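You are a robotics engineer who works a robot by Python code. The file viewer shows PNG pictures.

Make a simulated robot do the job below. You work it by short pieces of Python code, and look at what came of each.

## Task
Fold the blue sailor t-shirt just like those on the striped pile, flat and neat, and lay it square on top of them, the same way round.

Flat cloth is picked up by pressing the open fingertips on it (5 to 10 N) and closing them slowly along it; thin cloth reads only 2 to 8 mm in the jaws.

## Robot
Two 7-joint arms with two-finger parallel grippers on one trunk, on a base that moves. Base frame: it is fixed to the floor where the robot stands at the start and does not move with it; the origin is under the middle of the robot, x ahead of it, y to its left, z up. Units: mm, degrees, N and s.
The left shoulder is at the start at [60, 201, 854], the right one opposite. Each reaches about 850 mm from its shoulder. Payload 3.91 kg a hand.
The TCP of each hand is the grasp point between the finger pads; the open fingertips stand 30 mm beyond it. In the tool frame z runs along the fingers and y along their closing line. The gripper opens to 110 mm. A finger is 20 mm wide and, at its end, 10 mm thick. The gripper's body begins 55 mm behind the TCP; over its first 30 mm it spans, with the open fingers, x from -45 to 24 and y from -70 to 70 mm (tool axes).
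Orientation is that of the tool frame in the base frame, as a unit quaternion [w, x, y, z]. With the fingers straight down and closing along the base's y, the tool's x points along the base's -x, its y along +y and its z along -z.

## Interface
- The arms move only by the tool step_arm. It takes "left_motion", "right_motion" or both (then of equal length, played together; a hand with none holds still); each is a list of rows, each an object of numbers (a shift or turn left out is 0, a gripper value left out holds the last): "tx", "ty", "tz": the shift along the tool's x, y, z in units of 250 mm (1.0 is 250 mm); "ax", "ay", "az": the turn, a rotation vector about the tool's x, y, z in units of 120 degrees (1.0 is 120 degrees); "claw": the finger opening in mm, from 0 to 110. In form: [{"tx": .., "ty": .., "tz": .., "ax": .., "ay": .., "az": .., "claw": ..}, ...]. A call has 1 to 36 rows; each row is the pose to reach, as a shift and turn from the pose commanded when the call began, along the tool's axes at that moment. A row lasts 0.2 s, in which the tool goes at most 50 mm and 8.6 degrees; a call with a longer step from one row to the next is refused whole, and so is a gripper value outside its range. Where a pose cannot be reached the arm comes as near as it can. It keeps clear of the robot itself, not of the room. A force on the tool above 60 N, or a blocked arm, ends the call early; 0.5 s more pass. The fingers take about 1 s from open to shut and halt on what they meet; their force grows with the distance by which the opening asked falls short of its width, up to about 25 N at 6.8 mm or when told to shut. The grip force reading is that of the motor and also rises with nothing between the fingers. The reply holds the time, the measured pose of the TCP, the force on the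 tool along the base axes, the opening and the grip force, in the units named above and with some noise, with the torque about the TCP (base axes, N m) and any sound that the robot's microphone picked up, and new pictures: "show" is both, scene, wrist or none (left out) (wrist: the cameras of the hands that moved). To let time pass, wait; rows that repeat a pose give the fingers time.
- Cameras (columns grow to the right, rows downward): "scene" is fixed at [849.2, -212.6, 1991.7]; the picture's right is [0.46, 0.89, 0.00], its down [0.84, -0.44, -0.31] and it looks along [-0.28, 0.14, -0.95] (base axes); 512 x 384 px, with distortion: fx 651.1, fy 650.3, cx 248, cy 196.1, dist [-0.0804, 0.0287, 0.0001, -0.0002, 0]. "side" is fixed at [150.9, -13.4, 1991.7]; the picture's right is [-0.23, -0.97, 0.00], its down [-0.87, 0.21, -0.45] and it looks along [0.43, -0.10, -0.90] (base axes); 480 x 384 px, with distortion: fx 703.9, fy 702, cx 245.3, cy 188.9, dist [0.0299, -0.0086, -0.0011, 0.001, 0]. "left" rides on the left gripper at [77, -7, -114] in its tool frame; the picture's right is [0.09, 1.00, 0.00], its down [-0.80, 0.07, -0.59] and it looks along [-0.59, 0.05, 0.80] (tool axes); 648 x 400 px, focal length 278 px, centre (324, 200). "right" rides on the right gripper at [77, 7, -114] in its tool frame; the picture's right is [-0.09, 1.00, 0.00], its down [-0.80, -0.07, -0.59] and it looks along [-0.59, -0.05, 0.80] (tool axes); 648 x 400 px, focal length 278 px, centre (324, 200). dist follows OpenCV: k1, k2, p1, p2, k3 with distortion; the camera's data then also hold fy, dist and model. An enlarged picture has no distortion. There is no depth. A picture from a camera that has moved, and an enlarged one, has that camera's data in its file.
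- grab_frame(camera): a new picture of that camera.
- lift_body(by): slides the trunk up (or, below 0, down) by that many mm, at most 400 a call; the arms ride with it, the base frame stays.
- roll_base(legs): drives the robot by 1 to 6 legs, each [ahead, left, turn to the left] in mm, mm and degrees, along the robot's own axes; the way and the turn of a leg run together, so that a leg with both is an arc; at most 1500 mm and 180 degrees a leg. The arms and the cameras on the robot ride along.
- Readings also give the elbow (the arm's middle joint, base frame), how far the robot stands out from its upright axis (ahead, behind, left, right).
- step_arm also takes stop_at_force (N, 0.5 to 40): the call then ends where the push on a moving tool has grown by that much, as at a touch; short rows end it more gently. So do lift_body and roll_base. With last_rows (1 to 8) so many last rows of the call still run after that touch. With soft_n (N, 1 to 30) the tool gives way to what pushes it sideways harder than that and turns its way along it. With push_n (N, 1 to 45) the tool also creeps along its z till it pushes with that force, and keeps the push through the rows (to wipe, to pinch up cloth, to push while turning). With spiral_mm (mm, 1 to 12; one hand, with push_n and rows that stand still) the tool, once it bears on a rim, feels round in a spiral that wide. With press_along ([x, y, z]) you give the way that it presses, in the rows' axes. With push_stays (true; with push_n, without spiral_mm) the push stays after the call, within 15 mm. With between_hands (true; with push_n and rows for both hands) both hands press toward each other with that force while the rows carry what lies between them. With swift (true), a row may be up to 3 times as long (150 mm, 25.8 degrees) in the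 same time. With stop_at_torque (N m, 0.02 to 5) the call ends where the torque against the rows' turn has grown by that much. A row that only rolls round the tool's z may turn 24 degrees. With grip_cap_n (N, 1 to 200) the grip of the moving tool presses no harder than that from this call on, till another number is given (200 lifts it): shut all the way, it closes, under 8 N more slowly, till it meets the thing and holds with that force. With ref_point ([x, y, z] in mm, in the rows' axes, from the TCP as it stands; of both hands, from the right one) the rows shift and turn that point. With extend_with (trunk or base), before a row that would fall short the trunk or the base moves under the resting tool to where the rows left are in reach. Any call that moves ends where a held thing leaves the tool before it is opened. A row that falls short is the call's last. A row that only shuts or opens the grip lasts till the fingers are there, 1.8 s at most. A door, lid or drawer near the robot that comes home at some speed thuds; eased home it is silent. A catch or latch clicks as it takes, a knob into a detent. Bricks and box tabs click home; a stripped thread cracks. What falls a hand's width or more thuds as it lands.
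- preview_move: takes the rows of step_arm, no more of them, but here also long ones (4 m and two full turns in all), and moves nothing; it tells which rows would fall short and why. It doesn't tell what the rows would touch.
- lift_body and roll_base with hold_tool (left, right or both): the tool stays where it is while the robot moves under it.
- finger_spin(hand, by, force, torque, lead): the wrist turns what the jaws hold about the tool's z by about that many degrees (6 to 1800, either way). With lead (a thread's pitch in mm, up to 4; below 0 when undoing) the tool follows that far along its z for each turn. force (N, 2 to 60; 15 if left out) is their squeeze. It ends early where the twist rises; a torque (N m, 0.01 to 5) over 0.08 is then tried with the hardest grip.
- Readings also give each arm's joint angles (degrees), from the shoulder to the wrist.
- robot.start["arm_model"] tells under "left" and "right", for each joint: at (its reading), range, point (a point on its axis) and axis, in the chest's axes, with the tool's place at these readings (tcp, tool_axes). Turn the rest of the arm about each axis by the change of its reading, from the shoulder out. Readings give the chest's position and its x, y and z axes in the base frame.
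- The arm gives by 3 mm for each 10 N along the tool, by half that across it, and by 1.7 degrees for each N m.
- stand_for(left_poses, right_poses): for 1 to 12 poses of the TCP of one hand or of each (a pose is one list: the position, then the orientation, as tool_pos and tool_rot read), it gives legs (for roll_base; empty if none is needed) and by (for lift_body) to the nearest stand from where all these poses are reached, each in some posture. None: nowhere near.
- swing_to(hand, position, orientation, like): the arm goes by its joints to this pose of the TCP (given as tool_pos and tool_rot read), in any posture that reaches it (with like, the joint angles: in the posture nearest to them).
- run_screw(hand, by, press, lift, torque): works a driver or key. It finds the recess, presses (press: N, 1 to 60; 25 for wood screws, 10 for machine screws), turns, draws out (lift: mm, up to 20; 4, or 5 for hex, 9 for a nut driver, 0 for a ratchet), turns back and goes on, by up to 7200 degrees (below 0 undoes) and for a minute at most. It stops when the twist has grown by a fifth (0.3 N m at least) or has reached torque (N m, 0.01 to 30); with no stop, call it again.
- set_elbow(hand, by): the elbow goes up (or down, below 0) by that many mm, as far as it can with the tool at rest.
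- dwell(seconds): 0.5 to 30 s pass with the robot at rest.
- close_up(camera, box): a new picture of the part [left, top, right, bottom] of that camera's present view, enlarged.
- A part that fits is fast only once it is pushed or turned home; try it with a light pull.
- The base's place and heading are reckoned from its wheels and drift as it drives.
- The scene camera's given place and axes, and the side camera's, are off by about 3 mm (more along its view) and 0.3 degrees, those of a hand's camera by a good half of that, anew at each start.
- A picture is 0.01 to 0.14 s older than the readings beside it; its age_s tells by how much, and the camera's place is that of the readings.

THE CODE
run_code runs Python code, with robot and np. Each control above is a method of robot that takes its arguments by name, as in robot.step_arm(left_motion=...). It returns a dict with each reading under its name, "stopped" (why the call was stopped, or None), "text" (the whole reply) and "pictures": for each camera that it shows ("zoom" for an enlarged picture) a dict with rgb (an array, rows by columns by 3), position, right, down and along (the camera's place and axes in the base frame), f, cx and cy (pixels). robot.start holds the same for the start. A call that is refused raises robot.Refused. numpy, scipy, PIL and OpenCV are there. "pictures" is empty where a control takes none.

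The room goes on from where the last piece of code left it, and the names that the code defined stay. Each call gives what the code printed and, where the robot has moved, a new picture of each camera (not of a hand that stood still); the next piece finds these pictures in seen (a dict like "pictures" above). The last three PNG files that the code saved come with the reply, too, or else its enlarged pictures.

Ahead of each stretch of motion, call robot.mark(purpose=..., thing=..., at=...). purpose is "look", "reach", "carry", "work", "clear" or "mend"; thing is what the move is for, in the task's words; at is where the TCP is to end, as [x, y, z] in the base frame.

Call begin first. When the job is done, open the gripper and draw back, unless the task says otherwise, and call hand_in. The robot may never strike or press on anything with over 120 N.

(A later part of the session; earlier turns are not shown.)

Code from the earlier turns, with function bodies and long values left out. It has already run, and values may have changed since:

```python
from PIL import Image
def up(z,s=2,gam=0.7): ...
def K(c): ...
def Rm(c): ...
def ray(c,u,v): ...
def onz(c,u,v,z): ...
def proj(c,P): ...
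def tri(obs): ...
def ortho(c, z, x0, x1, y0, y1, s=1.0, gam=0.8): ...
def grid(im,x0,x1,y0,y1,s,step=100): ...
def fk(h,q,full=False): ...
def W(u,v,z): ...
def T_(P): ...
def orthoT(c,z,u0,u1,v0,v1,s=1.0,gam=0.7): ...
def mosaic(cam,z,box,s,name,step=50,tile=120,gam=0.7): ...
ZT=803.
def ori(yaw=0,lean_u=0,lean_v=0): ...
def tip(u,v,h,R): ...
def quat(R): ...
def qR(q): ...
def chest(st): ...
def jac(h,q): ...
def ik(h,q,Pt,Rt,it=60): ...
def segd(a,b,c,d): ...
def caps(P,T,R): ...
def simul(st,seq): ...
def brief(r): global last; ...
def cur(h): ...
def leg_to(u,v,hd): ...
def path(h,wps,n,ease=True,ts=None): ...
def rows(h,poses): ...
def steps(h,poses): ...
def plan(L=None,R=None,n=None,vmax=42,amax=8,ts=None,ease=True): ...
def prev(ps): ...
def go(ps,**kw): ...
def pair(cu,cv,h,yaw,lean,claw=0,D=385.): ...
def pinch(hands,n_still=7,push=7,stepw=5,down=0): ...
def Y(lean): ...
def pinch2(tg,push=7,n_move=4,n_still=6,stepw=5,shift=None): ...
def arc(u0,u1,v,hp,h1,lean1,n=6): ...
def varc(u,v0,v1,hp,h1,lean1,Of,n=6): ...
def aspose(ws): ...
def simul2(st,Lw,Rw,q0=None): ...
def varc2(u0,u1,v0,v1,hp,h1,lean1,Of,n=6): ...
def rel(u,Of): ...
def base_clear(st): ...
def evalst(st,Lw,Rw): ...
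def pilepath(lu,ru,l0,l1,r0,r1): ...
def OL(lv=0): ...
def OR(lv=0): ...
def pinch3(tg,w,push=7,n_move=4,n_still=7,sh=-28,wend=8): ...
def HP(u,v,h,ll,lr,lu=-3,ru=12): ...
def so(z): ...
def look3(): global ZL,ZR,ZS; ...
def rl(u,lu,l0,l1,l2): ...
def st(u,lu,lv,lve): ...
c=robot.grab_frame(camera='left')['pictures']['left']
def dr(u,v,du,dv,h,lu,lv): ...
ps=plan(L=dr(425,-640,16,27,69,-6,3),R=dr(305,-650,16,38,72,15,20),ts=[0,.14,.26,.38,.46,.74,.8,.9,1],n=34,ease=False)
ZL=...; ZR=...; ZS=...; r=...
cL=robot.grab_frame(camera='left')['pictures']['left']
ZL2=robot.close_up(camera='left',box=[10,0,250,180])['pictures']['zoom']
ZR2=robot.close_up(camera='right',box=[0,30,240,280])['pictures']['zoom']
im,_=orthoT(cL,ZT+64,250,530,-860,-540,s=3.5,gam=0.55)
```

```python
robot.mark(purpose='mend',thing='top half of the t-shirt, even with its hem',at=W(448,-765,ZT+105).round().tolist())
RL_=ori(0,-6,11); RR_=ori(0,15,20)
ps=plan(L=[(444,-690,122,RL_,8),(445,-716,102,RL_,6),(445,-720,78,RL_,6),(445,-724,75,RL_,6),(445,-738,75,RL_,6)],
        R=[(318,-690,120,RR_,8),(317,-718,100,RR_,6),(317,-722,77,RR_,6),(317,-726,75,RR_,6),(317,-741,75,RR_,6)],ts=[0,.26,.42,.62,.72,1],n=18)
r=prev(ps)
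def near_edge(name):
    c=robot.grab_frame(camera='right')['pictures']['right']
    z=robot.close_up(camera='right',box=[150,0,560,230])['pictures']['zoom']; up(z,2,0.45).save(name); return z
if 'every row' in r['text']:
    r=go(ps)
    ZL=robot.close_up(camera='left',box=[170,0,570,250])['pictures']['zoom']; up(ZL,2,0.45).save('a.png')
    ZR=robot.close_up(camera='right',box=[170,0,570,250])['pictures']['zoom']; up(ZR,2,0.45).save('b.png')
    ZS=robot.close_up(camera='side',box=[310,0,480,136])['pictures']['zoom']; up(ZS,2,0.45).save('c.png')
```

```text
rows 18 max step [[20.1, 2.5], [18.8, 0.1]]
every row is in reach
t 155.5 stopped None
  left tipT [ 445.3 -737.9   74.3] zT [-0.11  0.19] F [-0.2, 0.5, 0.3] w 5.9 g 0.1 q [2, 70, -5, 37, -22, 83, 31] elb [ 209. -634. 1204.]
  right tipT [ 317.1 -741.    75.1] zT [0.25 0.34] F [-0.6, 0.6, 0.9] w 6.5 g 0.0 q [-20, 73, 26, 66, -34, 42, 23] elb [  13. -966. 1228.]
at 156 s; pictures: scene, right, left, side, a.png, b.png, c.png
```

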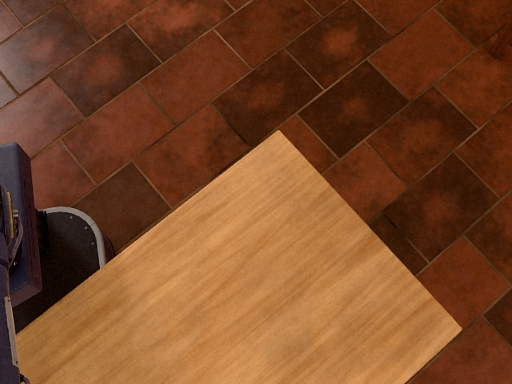

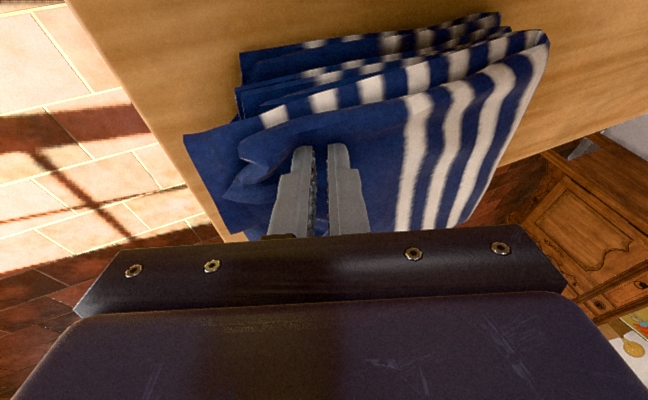

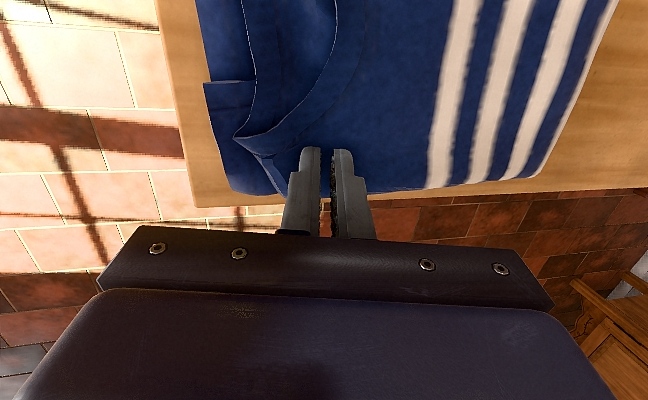

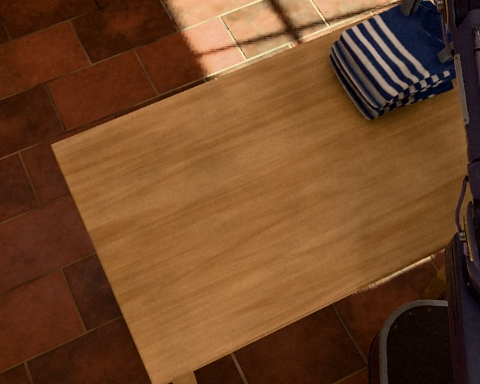

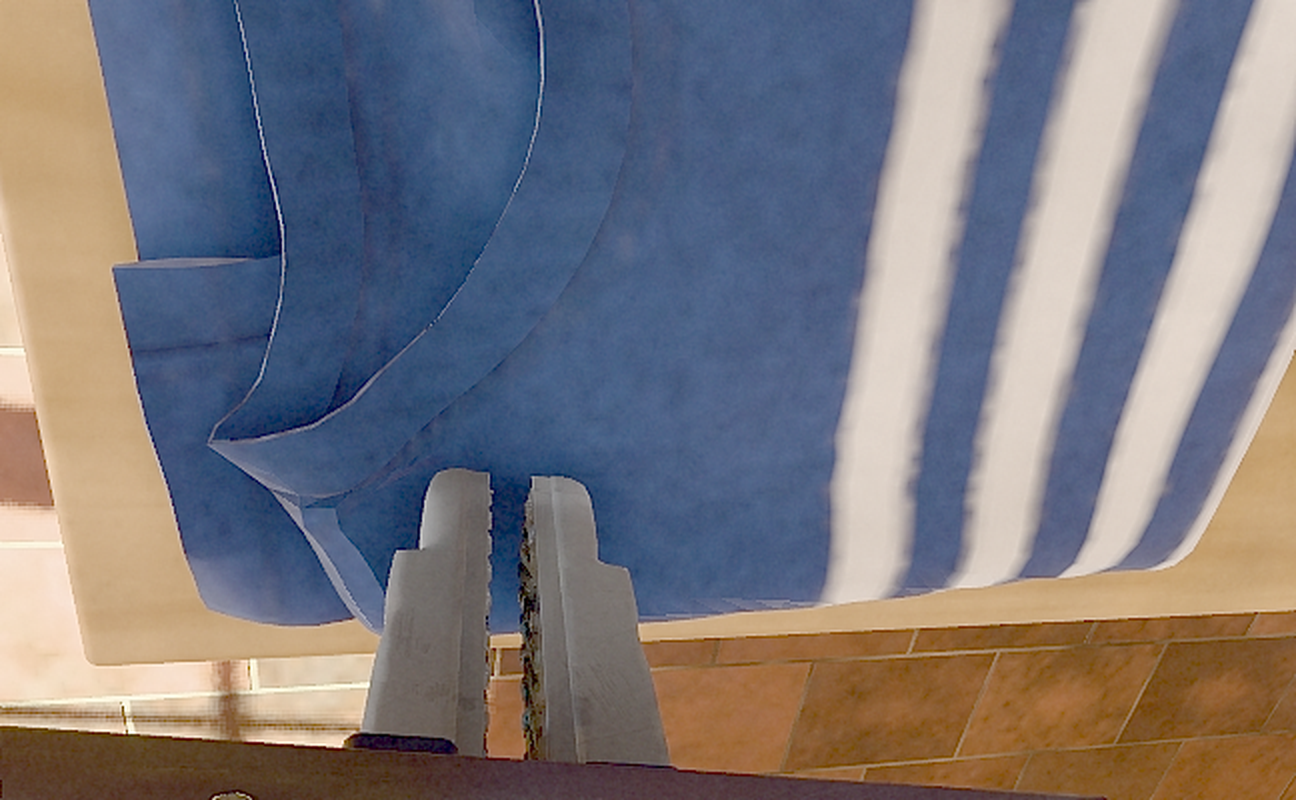

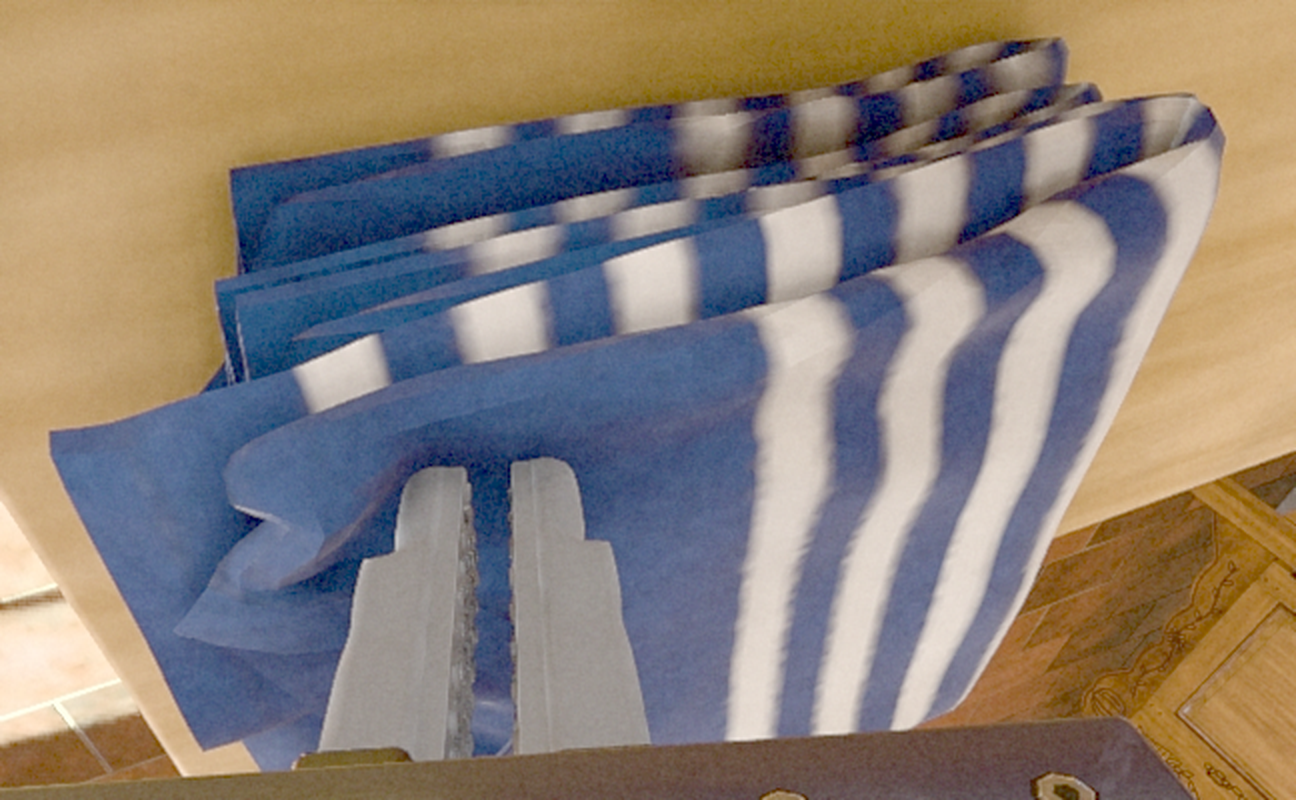

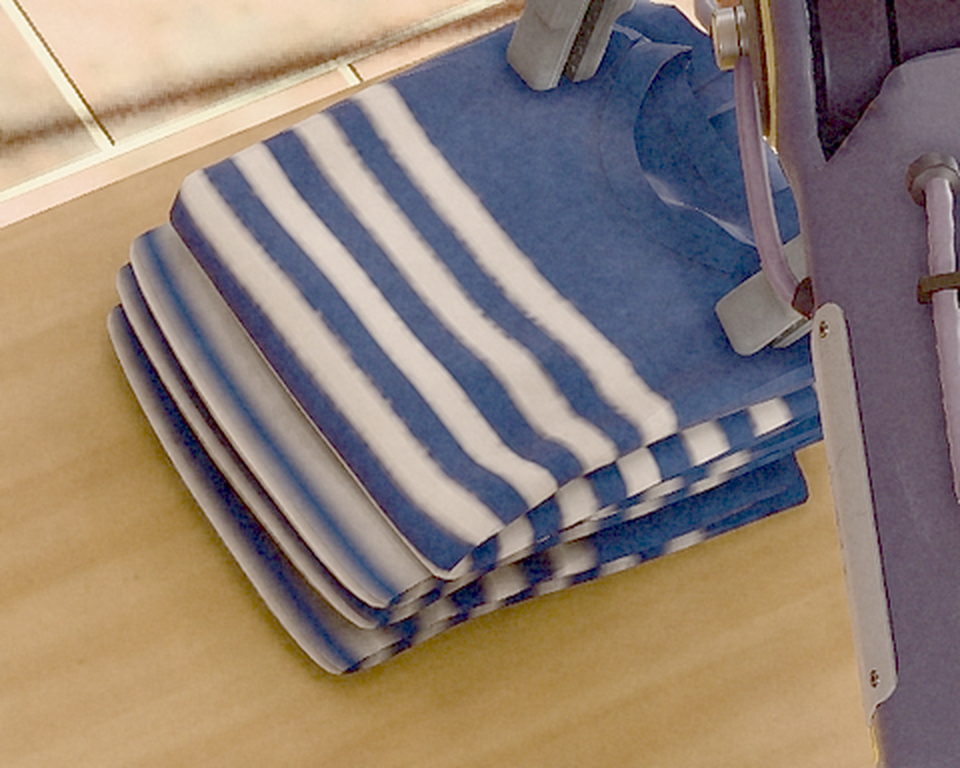

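```python
for n_,obs in [('far stripe1',[(ZL,825,601),(so(ZS),388,82)]),('far tip',[(ZL,210,443),(so(ZS),692,47)]),('near stripe1',[(ZR,748,312),(so(ZS),678,433)]),('near fold',[(ZR,1192,96),(so(ZS),450,580)]),('low stripe a',[(ZR,893,180),(so(ZS),595,508)]),('low stripe last',[(ZR,297,368),(so(ZS),792,418)])]:
    P,e=tri([(c,a/2,b/2) for c,a,b in obs]); print(n_,(T_(P)-[0,0,ZT]).round(1),e)
for n_,c,p,h in [('far flap end',ZL,(114,267),65),('near hem corner',ZR,(50,432),52),('near tip',ZR,(177,632),82),('hem mid',ZL,(105,80),52)]:
    print(n_,[T_(onz(c,p[0]/2,p[1]/2,ZT+hh))[:2].round() for hh in (h-8,h,h+8)])
```

```text
far stripe1 [ 459.3 -676.7   86.7] [array([-0.3, -2.5]), array([-0.6, -1.2])]
far tip [ 433.1 -789.2   75.5] [array([-1.6, -2.7]), array([-1. , -0.8])]
near stripe1 [ 291.  -694.5   75.2] [array([-0.1,  1.6]), array([0.1, 0.7])]
near fold [ 277.6 -598.7   66.1] [array([-0.3,  2.1]), array([0.3, 1. ])]
low stripe a [ 282.3 -659.6   62.9] [array([-0.1,  4.1]), array([0.6, 1.8])]
low stripe last [ 307.5 -765.2   26.5] [array([-1.1, -7.8]), array([-0.8, -4.1])]
far flap end [array([ 411., -803.]), array([ 410., -802.]), array([ 408., -800.])]
near hem corner [array([ 300., -811.]), array([ 295., -809.]), array([ 290., -807.])]
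near tip [array([ 325., -801.]), array([ 317., -800.]), array([ 308., -798.])]
hem mid [array([ 385., -803.]), array([ 385., -802.]), array([ 385., -800.])]
at 156 s; pictures: none, as the robot has not moved
```

```python
ps=plan(L=[(445,-742,72,RL_,6),(445,-764,71.5,RL_,6)],R=[(317,-744,74.5,RR_,6),(317,-761,74.5,RR_,6)],ts=[0,.25,1],n=8)
r=go(ps); look3()
```

```text
rows 8 max step [[5.0, 0.1], [3.9, 0.3]]
t 157.6 stopped None
  left tipT [ 444.9 -764.3   72.3] zT [-0.1   0.19] F [0.0, 0.9, 0.7] w 5.9 g 0.1 q [0, 74, -5, 32, -22, 85, 32] elb [ 207. -651. 1188.]
  right tipT [ 316.9 -760.5   74.8] zT [0.25 0.34] F [0.0, 0.3, 1.1] w 5.9 g 0.1 q [-18, 72, 26, 67, -34, 42, 20] elb [  10. -977. 1228.]
at 158 s; pictures: scene, right, left, side, a.png, b.png, c.png
```

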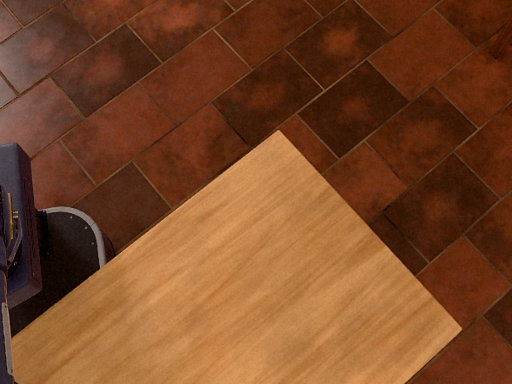

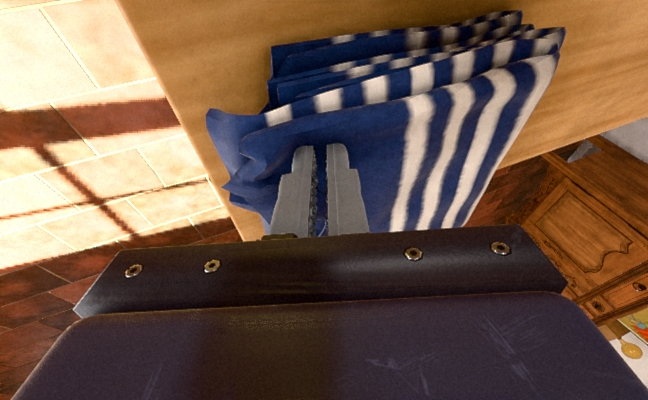

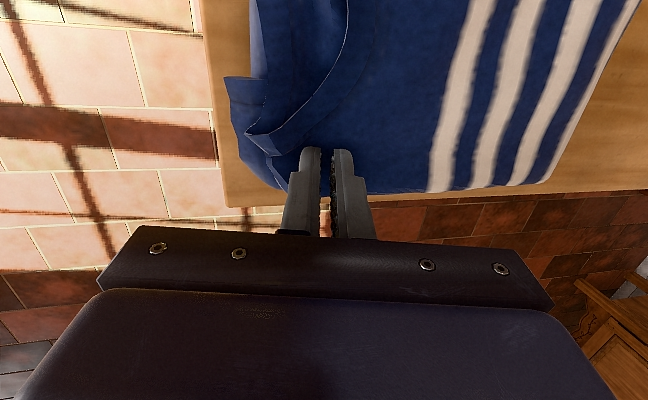

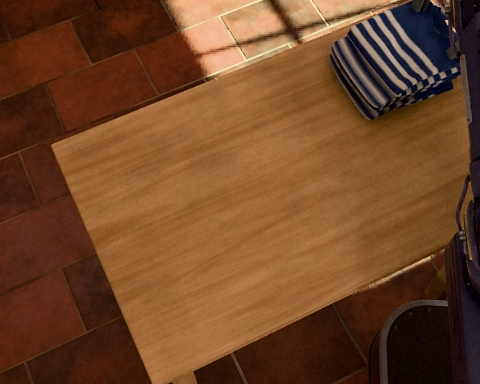

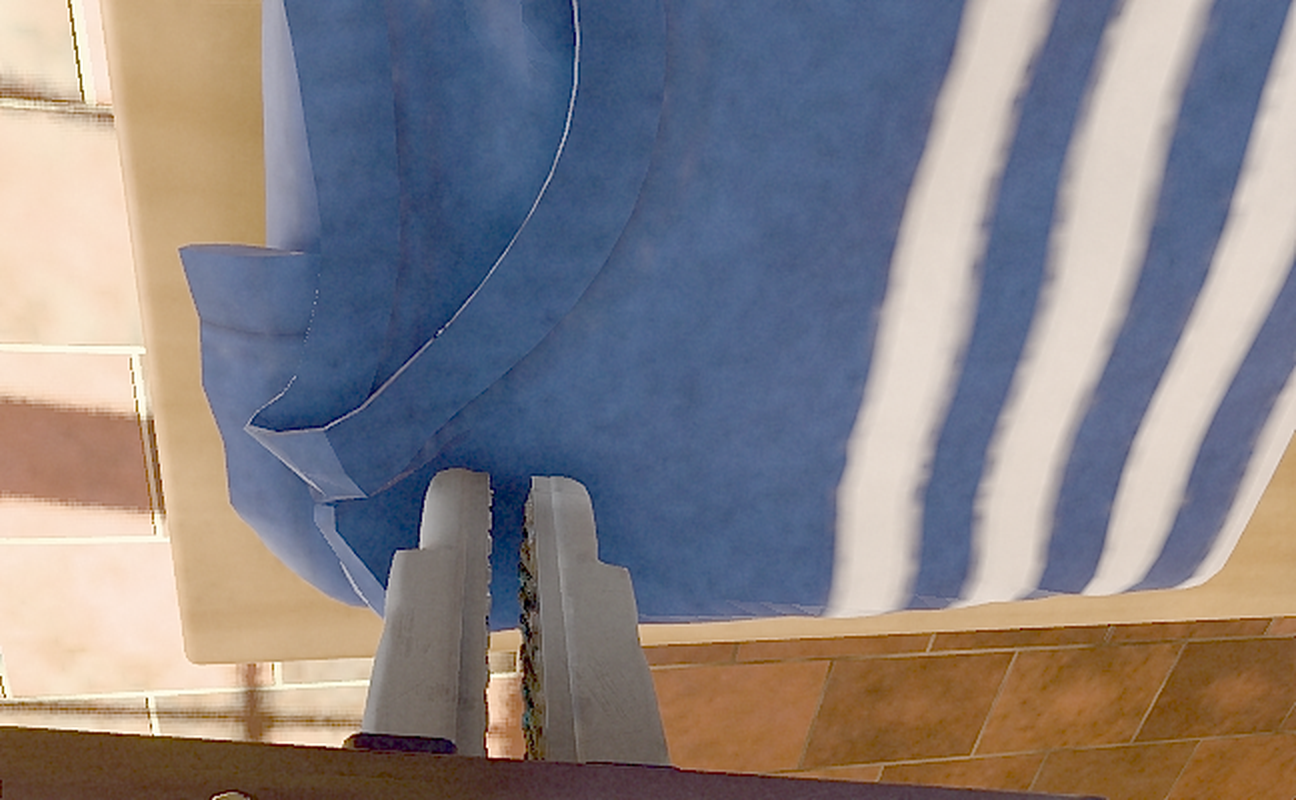

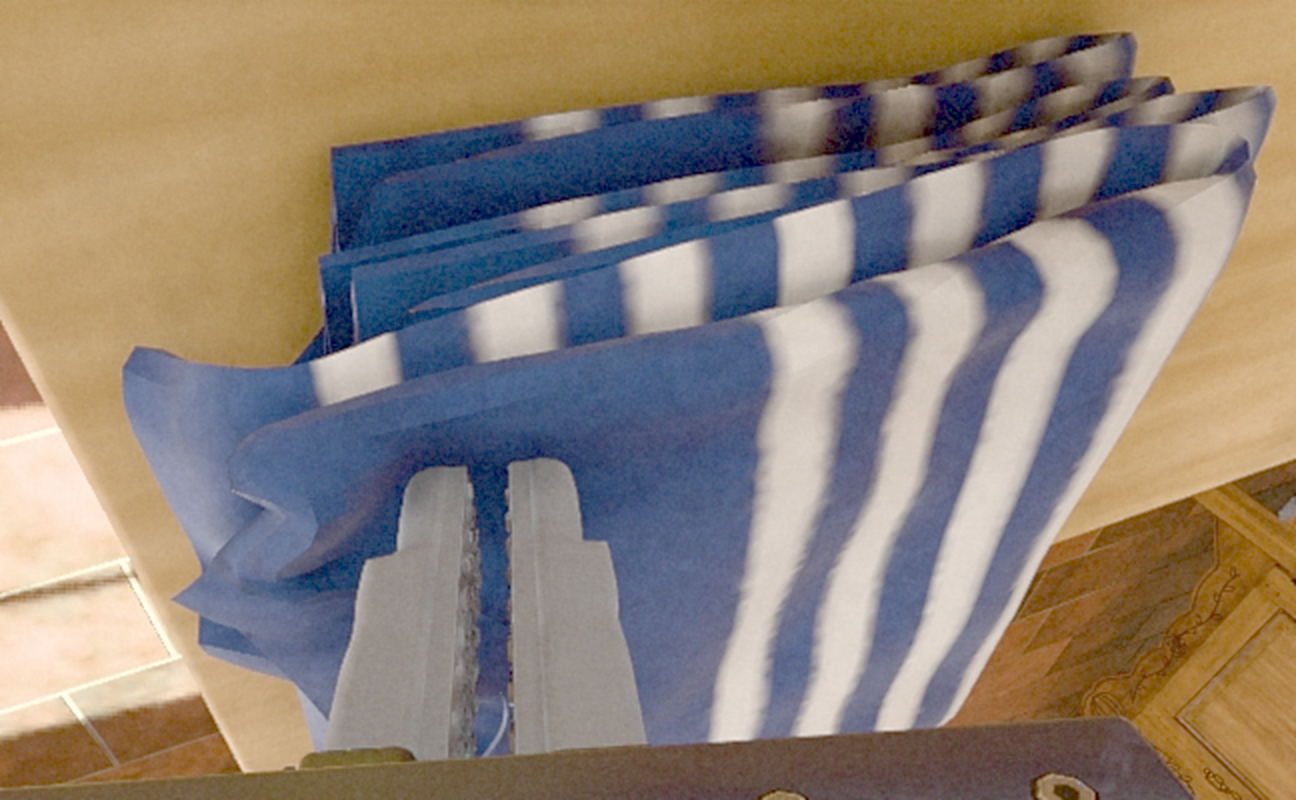

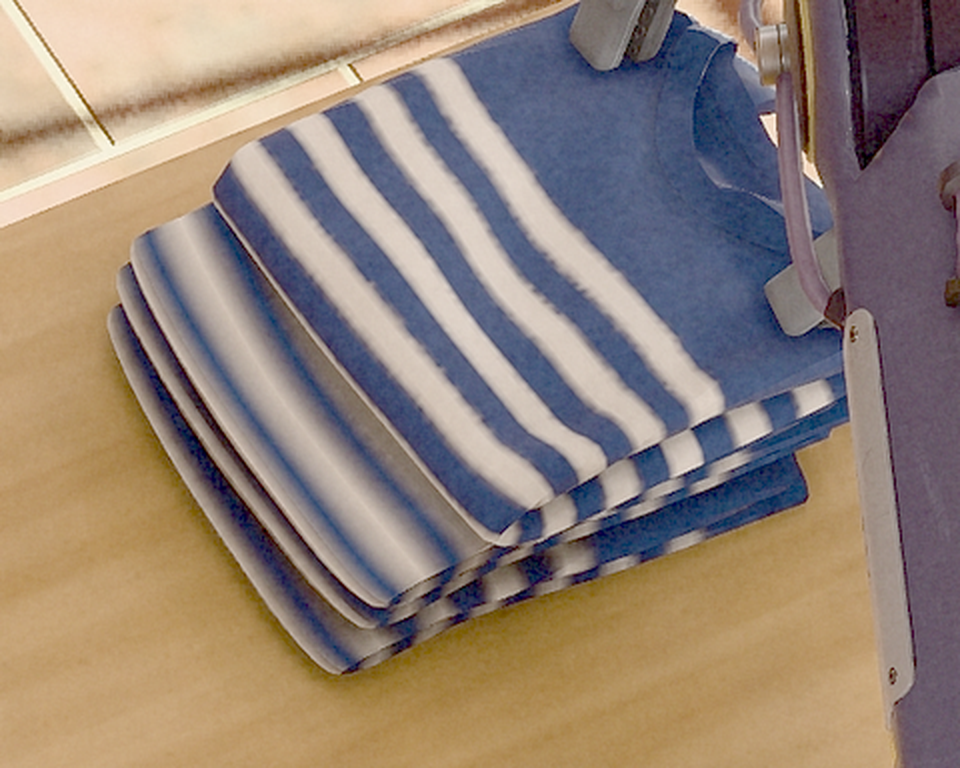

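```python
robot.mark(purpose='mend',thing='folded t-shirt, square on the pile',at=W(445,-622,ZT+95).round().tolist())
RL_=ori(0,-5,3); RR_=ori(0,14,18)
ps=plan(L=[(445,-765,100,ori(0,-6,10),6),(443,-730,122,ori(0,-6,7),6),(440,-672,116,RL_,6)],R=[(317,-761,100,ori(0,15,20),6),(315,-728,122,ori(0,15,20),6),(312,-672,116,RR_,6)],ts=[0,.3,.58,1],n=12)
r=go(ps)
ZL=robot.close_up(camera='left',box=[70,0,500,250])['pictures']['zoom']; up(ZL,2,0.45).save('a.png')
ZR=robot.close_up(camera='right',box=[20,0,450,260])['pictures']['zoom']; up(ZR,2,0.45).save('b.png')
ZS=robot.close_up(camera='side',box=[310,0,480,136])['pictures']['zoom']; up(ZS,2,0.45).save('c.png')
```

```text
rows 12 max step [[19.3, 1.3], [17.9, 0.7]]
t 160.6 stopped None
  left tipT [ 440.1 -671.3  115.6] zT [-0.08  0.05] F [-0.2, 0.3, 0.0] w 5.9 g 0.0 q [9, 54, -1, 56, -21, 74, 26] elb [ 195. -558. 1271.]
  right tipT [ 312.3 -672.   115.2] zT [0.24 0.31] F [-0.1, -0.7, -0.2] w 5.9 g 0.1 q [-30, 72, 24, 62, -32, 47, 30] elb [  13. -909. 1249.]
at 161 s; pictures: scene, right, left, side, a.png, b.png, c.png
```

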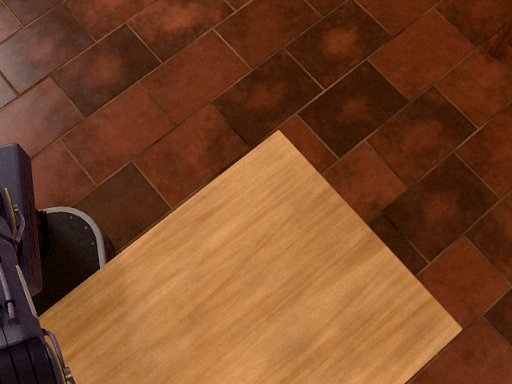

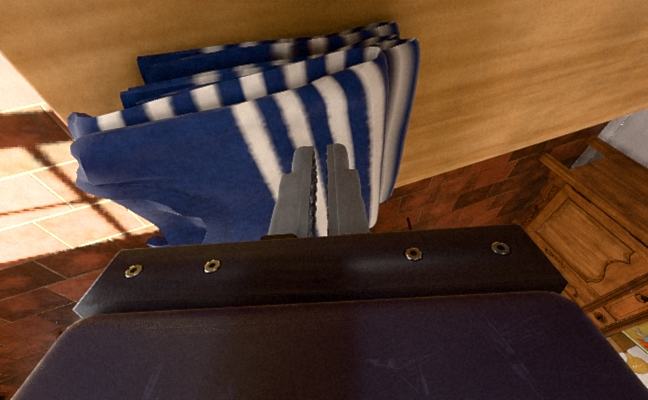

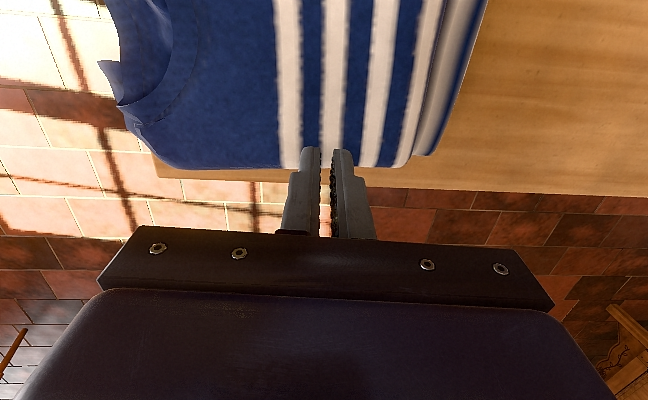

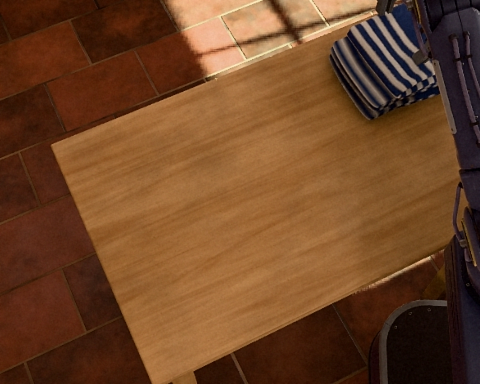

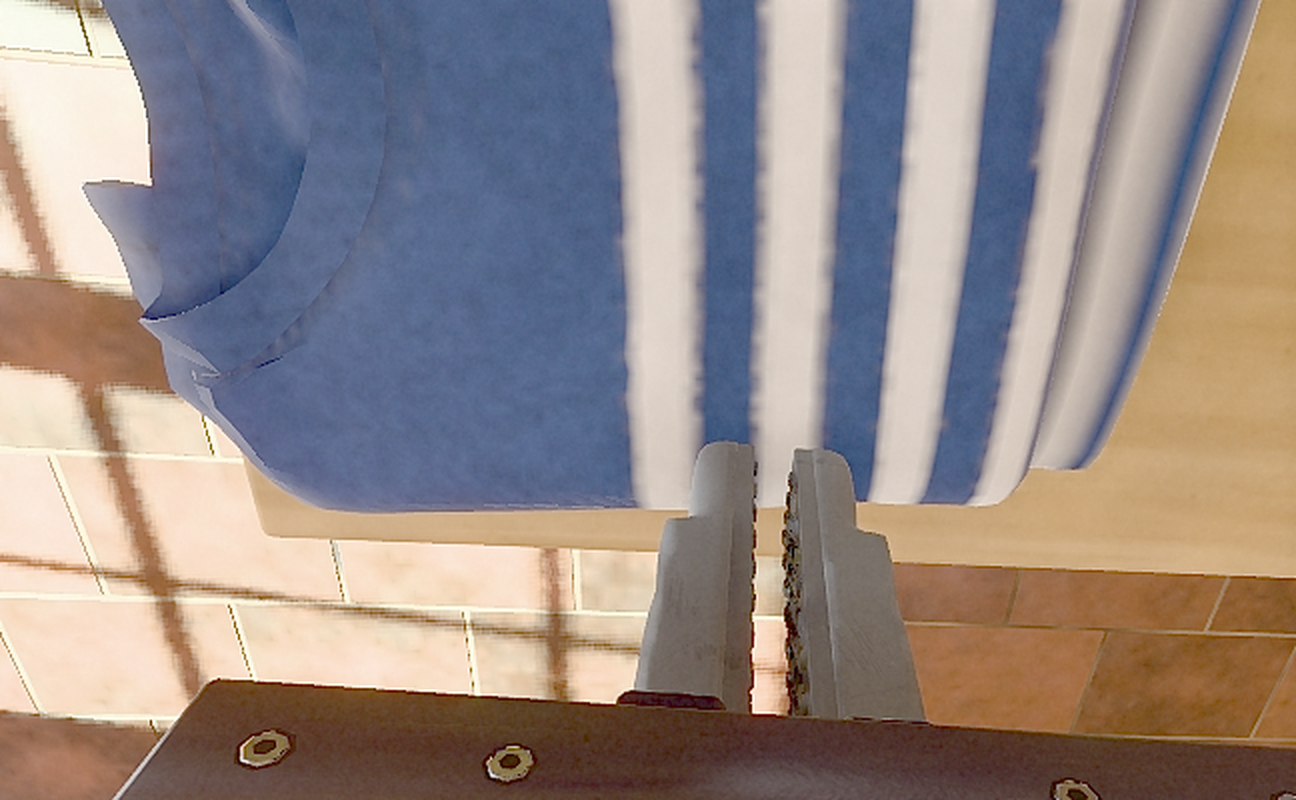

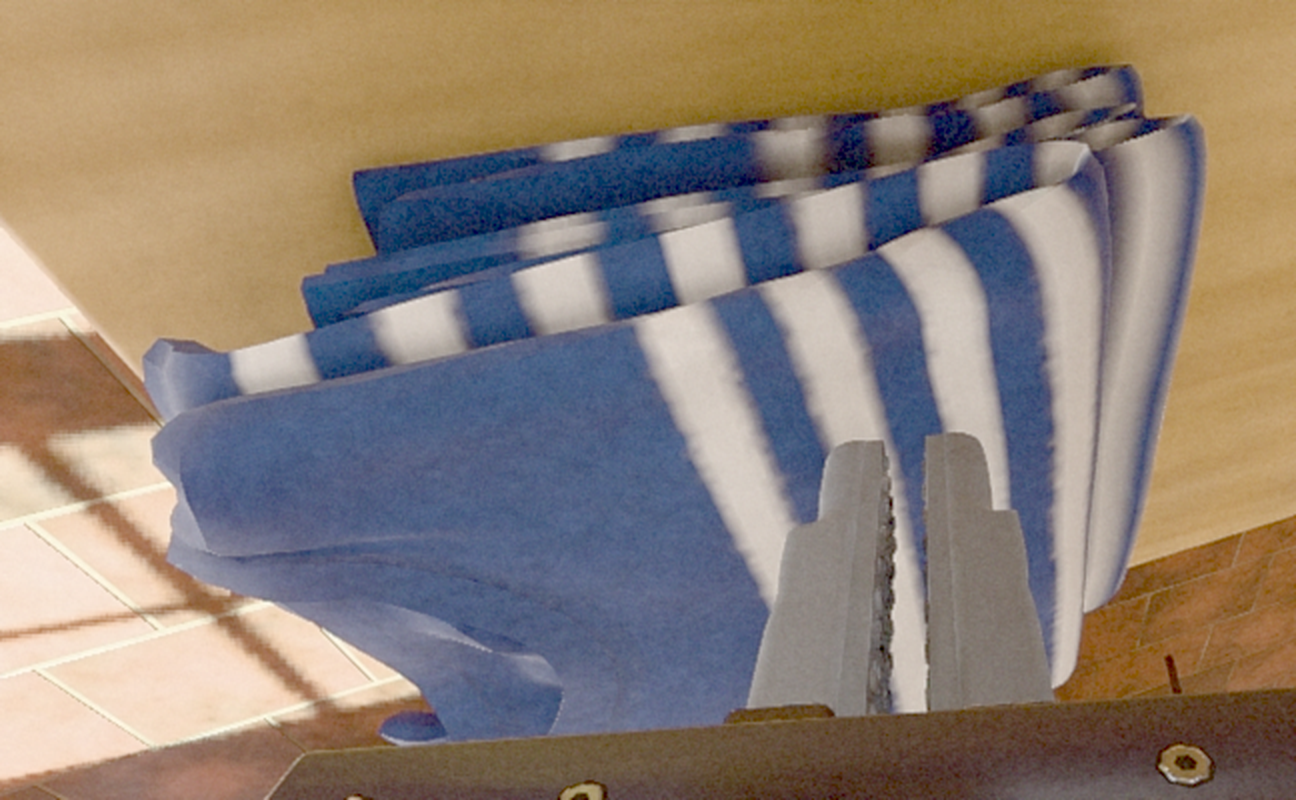

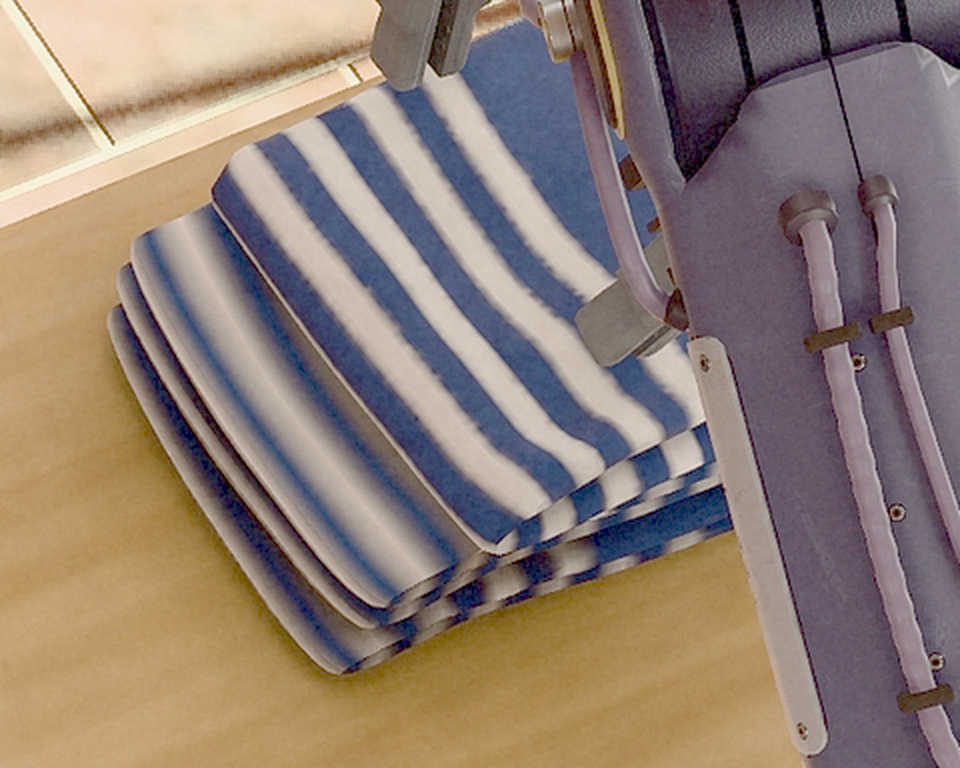

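```python
for n_,obs in [('far fold top',[(ZL,1000,503),(so(ZS),243,147)]),('far fold top R',[(ZL,1000,503),(ZR,1062,686)]),('far stripe3',[(ZL,868,502),(so(ZS),317,118)]),('near fold',[(ZR,1088,148),(so(ZS),500,552)]),('near stripe4',[(ZR,987,207),(so(ZS),552,504)]),('near stripe2',[(ZR,752,286),(so(ZS),665,440)]),('low stripe a',[(ZR,785,198),(so(ZS),640,487)]),('far tip',[(ZL,140,320),(ZR,470,775)][:1]*1+[(ZL,140,320)])][:-1]:
    P,e=tri([(c,a/2,b/2) for c,a,b in obs]); print(n_,(T_(P)-[0,0,ZT]).round(1),e)
for n_,c,p,h in [('far tip',ZL,(140,320),70),('far flap end',ZL,(85,184),50),('near tip',ZR,(168,560),70),('near last stripe',ZR,(230,353),55),('far stripe1',ZL,(637,505),86),('near stripe1',ZR,(633,320),75),('far shoulder',ZL,(340,510),75),('near shoulder',ZR,(185,410),72)]:
    print(n_,[T_(onz(c,p[0]/2,p[1]/2,ZT+hh))[:2].round() for hh in (h-8,h,h+8)])
```

```text
far fold top [ 454.3 -614.7   89.2] [array([-0.2, -1.6]), array([-0.6, -0.9])]
far fold top R [ 456.8 -613.1   85.4] [array([-0.6, -0. ]), array([ 0.3, -0. ])]
far stripe3 [ 456.3 -645.7   86.9] [array([-0.4, -2.8]), array([-1. , -1.5])]
near fold [ 278.2 -617.3   71. ] [array([-0. ,  0.2]), array([0. , 0.1])]
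near stripe4 [ 284.6 -640.9   74.9] [array([0.2, 1.9]), array([0.4, 1. ])]
near stripe2 [ 291.6 -690.5   72.6] [array([0.4, 1.9]), array([0.3, 1. ])]
low stripe a [ 282.7 -678.9   61.2] [array([1.7, 6. ]), array([1.4, 3. ])]
far tip [array([ 434., -813.]), array([ 432., -808.]), array([ 430., -803.])]
far flap end [array([ 409., -829.]), array([ 408., -823.]), array([ 407., -818.])]
near tip [array([ 329., -824.]), array([ 323., -819.]), array([ 317., -813.])]
near last stripe [array([ 295., -793.]), array([ 291., -790.]), array([ 287., -786.])]
far stripe1 [array([ 466., -700.]), array([ 462., -699.]), array([ 458., -699.])]
near stripe1 [array([ 295., -715.]), array([ 291., -715.]), array([ 286., -714.])]
far shoulder [array([ 477., -775.]), array([ 473., -771.]), array([ 469., -768.])]
near shoulder [array([ 295., -799.]), array([ 291., -794.]), array([ 286., -790.])]
at 161 s; pictures: none, as the robot has not moved
```

```python
RL_=ori(0,-6,3); RR_=ori(0,15,20)
ps=plan(L=[(434,-634,104,RL_,6),(432,-627,78,RL_,6),(432,-630,72,RL_,6),(432,-647,72,RL_,6)],
        R=[(307,-639,102,RR_,6),(305,-632,77,RR_,6),(305,-635,73,RR_,6),(305,-650,73,RR_,6)],ts=[0,.28,.52,.64,1],n=14)
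r=prev(ps)
def look4():
    global ZL,ZR,ZS
    ZL=robot.close_up(camera='left',box=[0,0,450,260])['pictures']['zoom']; up(ZL,2,0.45).save('a.png')
    ZR=robot.close_up(camera='right',box=[0,0,450,260])['pictures']['zoom']; up(ZR,2,0.45).save('b.png')
    ZS=robot.close_up(camera='side',box=[310,0,480,136])['pictures']['zoom']; up(ZS,2,0.45).save('c.png')
if 'every row' in r['text']:
    r=go(ps); look4()
```

```text
rows 14 max step [[12.9, 0.5], [11.4, 0.8]]
every row is in reach
t 163.8 stopped None
  left tipT [ 431.5 -647.8   72.2] zT [-0.1   0.06] F [-0.3, 1.0, 1.1] w 5.9 g 0.0 q [12, 55, -2, 60, -21, 68, 24] elb [ 203. -548. 1259.]
  right tipT [ 304.7 -650.    73.5] zT [0.25 0.33] F [-0.2, 1.7, 2.5] w 5.6 g 0.2 q [-30, 76, 24, 64, -35, 40, 33] elb [  24. -903. 1229.]
at 164 s; pictures: scene, right, left, side, a.png, b.png, c.png
```

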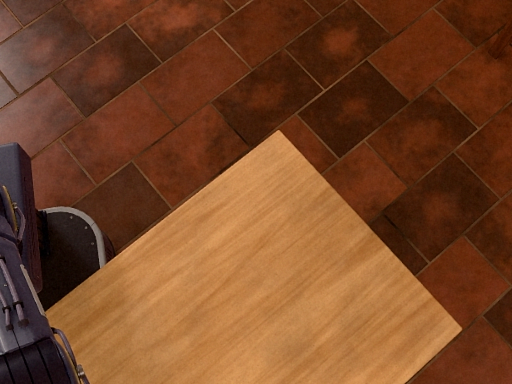

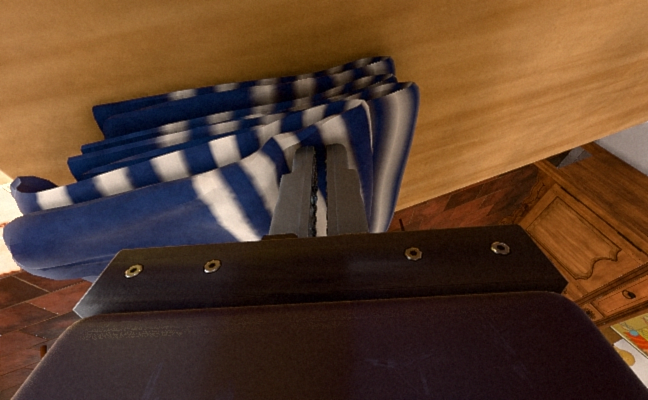

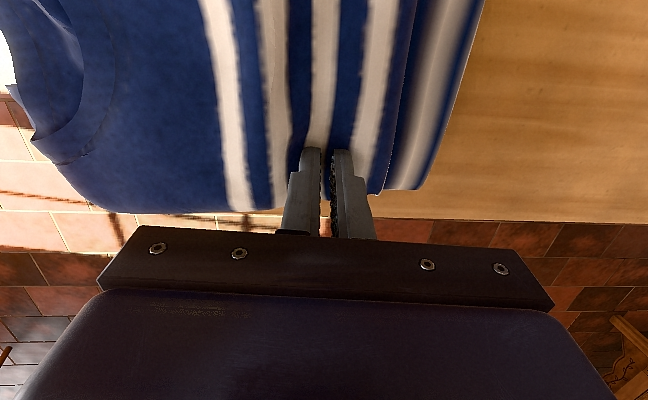

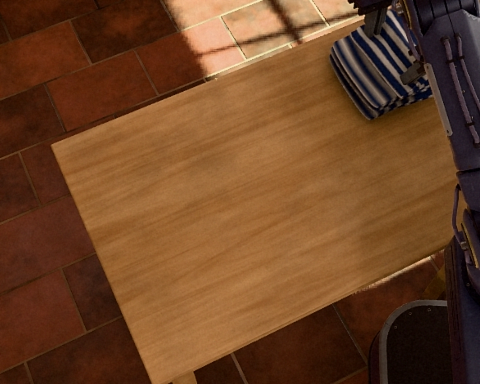

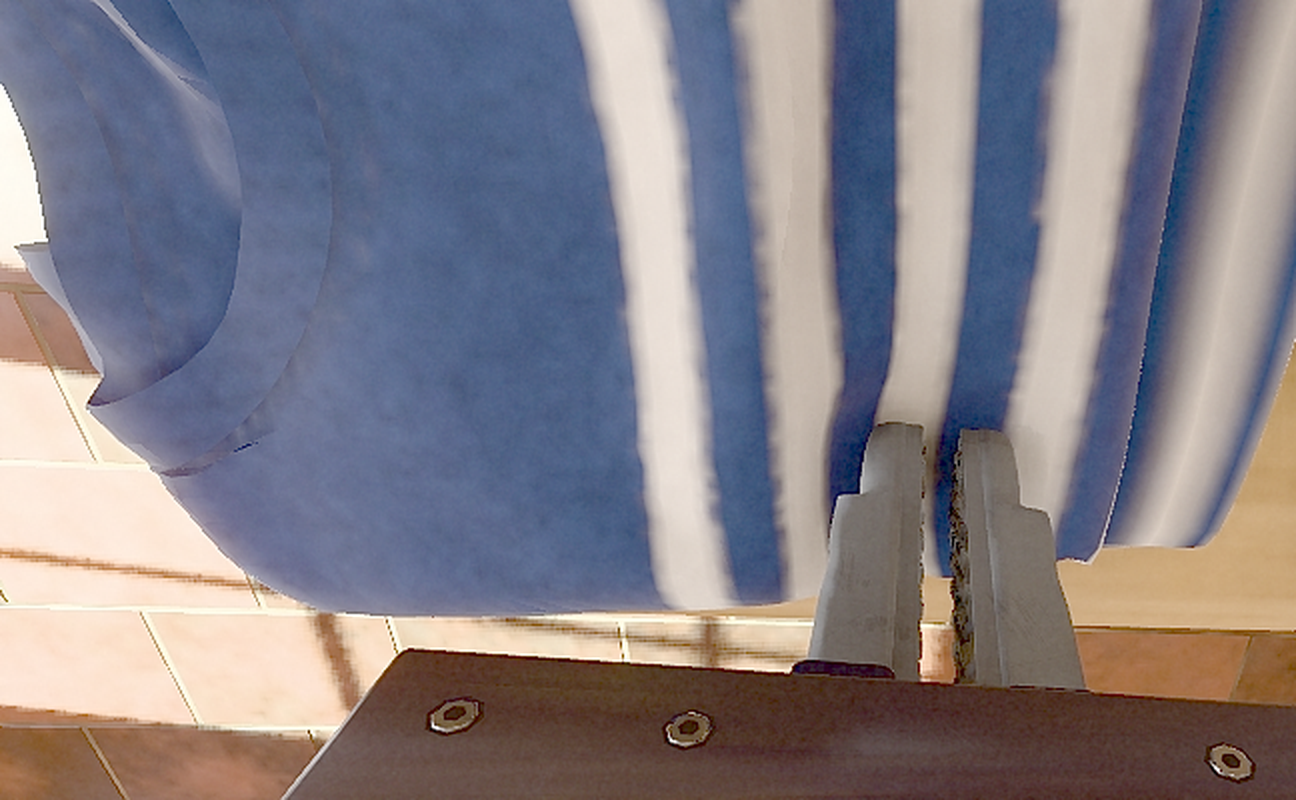

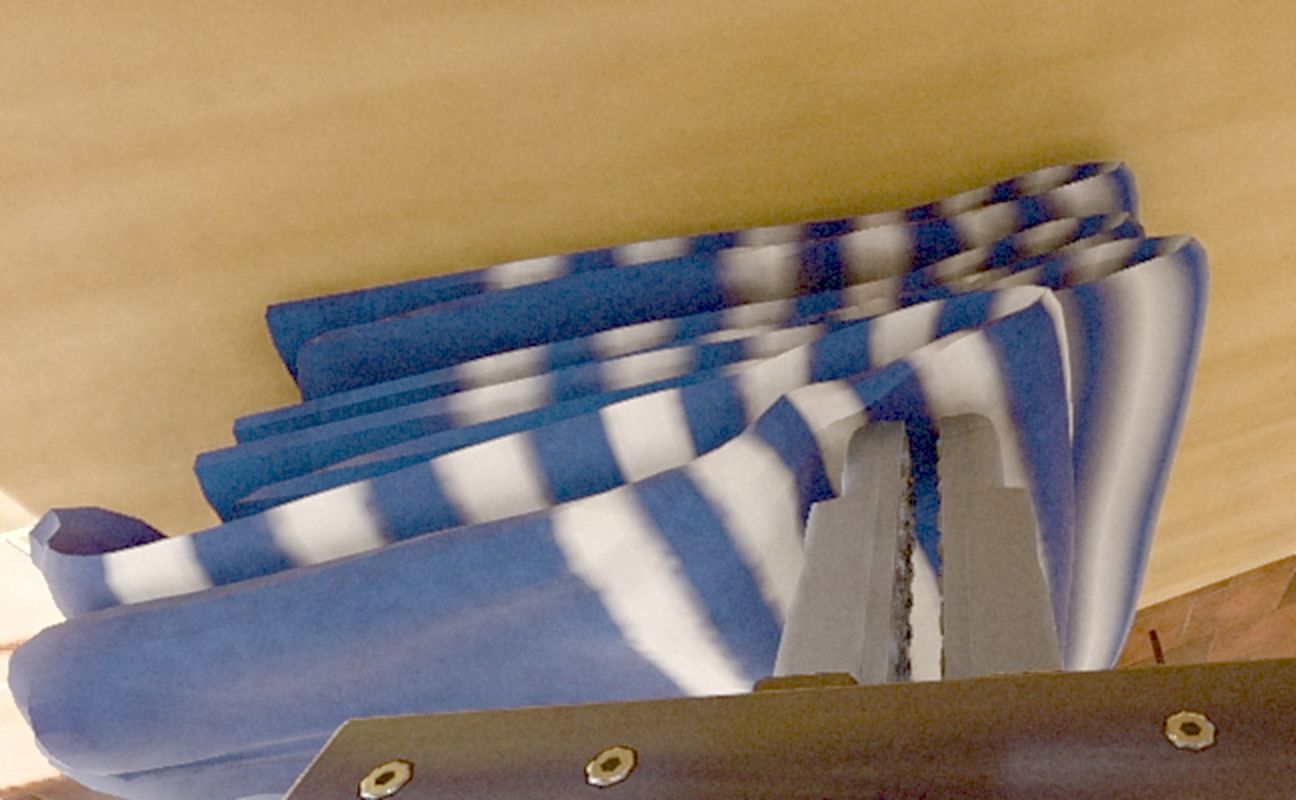

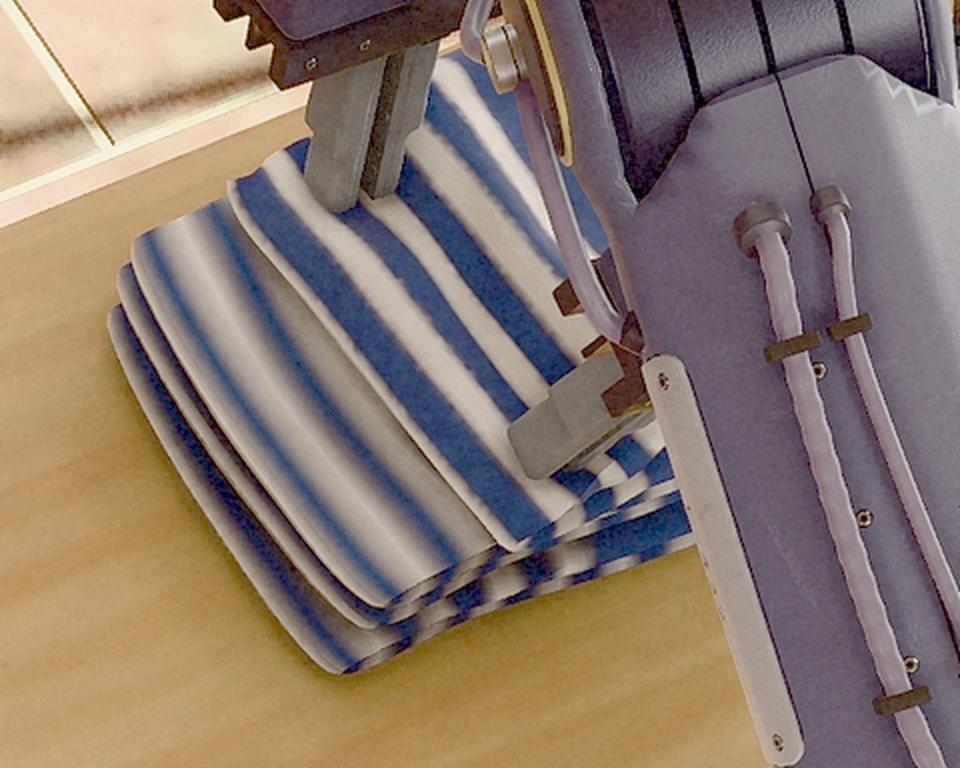

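```python
for n_,obs in [('far fold',[(ZL,1090,562),(so(ZS),230,182)]),('near fold',[(ZR,1043,288),(so(ZS),513,550)]),('low stripe a',[(ZR,735,377),(so(ZS),648,487)])]:
    P,e=tri([(c,a/2,b/2) for c,a,b in obs]); print(n_,(T_(P)-[0,0,ZT]).round(1),e)
for n_,c,p,h in [('far tip',ZL,(88,404),70),('far flap end',ZL,(18,245),50),('near last stripe',ZR,(103,555),55),('low a',ZR,(735,377),61),('far stripe1',ZL,(667,608),86),('near stripe1',ZR,(552,507),75)]:
    print(n_,[T_(onz(c,p[0]/2,p[1]/2,ZT+hh))[:2].round() for hh in (h-8,h,h+8)])
```

```text
far fold [ 454.4 -612.3   71.5] [array([-0.1, -2. ]), array([-0.5, -1.1])]
near fold [ 278.6 -623.7   66.5] [array([0. , 1.9]), array([0.2, 1. ])]
low stripe a [ 284.7 -682.5   59.9] [array([0., 0.]), array([-0.,  0.])]
far tip [array([ 435., -814.]), array([ 432., -806.]), array([ 429., -799.])]
far flap end [array([ 410., -831.]), array([ 408., -824.]), array([ 407., -817.])]
near last stripe [array([ 297., -797.]), array([ 291., -791.]), array([ 285., -785.])]
low a [array([ 290., -682.]), array([ 284., -683.]), array([ 278., -683.])]
far stripe1 [array([ 467., -703.]), array([ 462., -701.]), array([ 457., -699.])]
near stripe1 [array([ 297., -721.]), array([ 290., -718.]), array([ 283., -716.])]
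at 164 s; pictures: none, as the robot has not moved
```

```python
ps=plan(L=[(432,-664,72.5,RL_,6)],R=[(305,-666,74.5,RR_,6)],n=6)
r=go(ps)
for lv,rv in [(-20,-9),(-25,-5),(-30,-10),(-9,-9),(-15,5)]:
    print(lv,rv,[evalst((-240,-673,-28.6,1097),[(u1,v,66,ori(0,-6,lv))],[(u2,v,66,ori(0,14,rv))]) for u1,u2,v in [(432,305,-650),(438,311,-595)]])
look4()
```

```text
rows 6 max step [[3.3, 0.1], [3.4, 0.1]]
t 165.3 stopped None
  left tipT [ 432.2 -662.9   72.5] zT [-0.11  0.05] F [-0.4, 1.1, 1.5] w 5.9 g 0.0 q [11, 56, -2, 58, -20, 70, 25] elb [ 205. -557. 1254.]
  right tipT [ 305.  -666.4   74.1] zT [0.26 0.34] F [-0.2, 1.0, 1.7] w 5.6 g 0.1 q [-28, 75, 24, 66, -35, 39, 31] elb [  22. -917. 1231.]
-20 -9 [(0, 550, 595, 34), (0, 554, 626, 34)]
-25 -5 [(0, 549, 588, 31), (0, 555, 618, 31)]
-30 -10 [(0, 548, 597, 30), (0, 556, 628, 30)]
-9 -9 [(0, 556, 595, 33), (0, 555, 626, 25)]
-15 5 [(0, 552, 572, 32), (0, 554, 599, 32)]
at 168 s; pictures: scene, right, left, side, a.png, b.png, c.png
```

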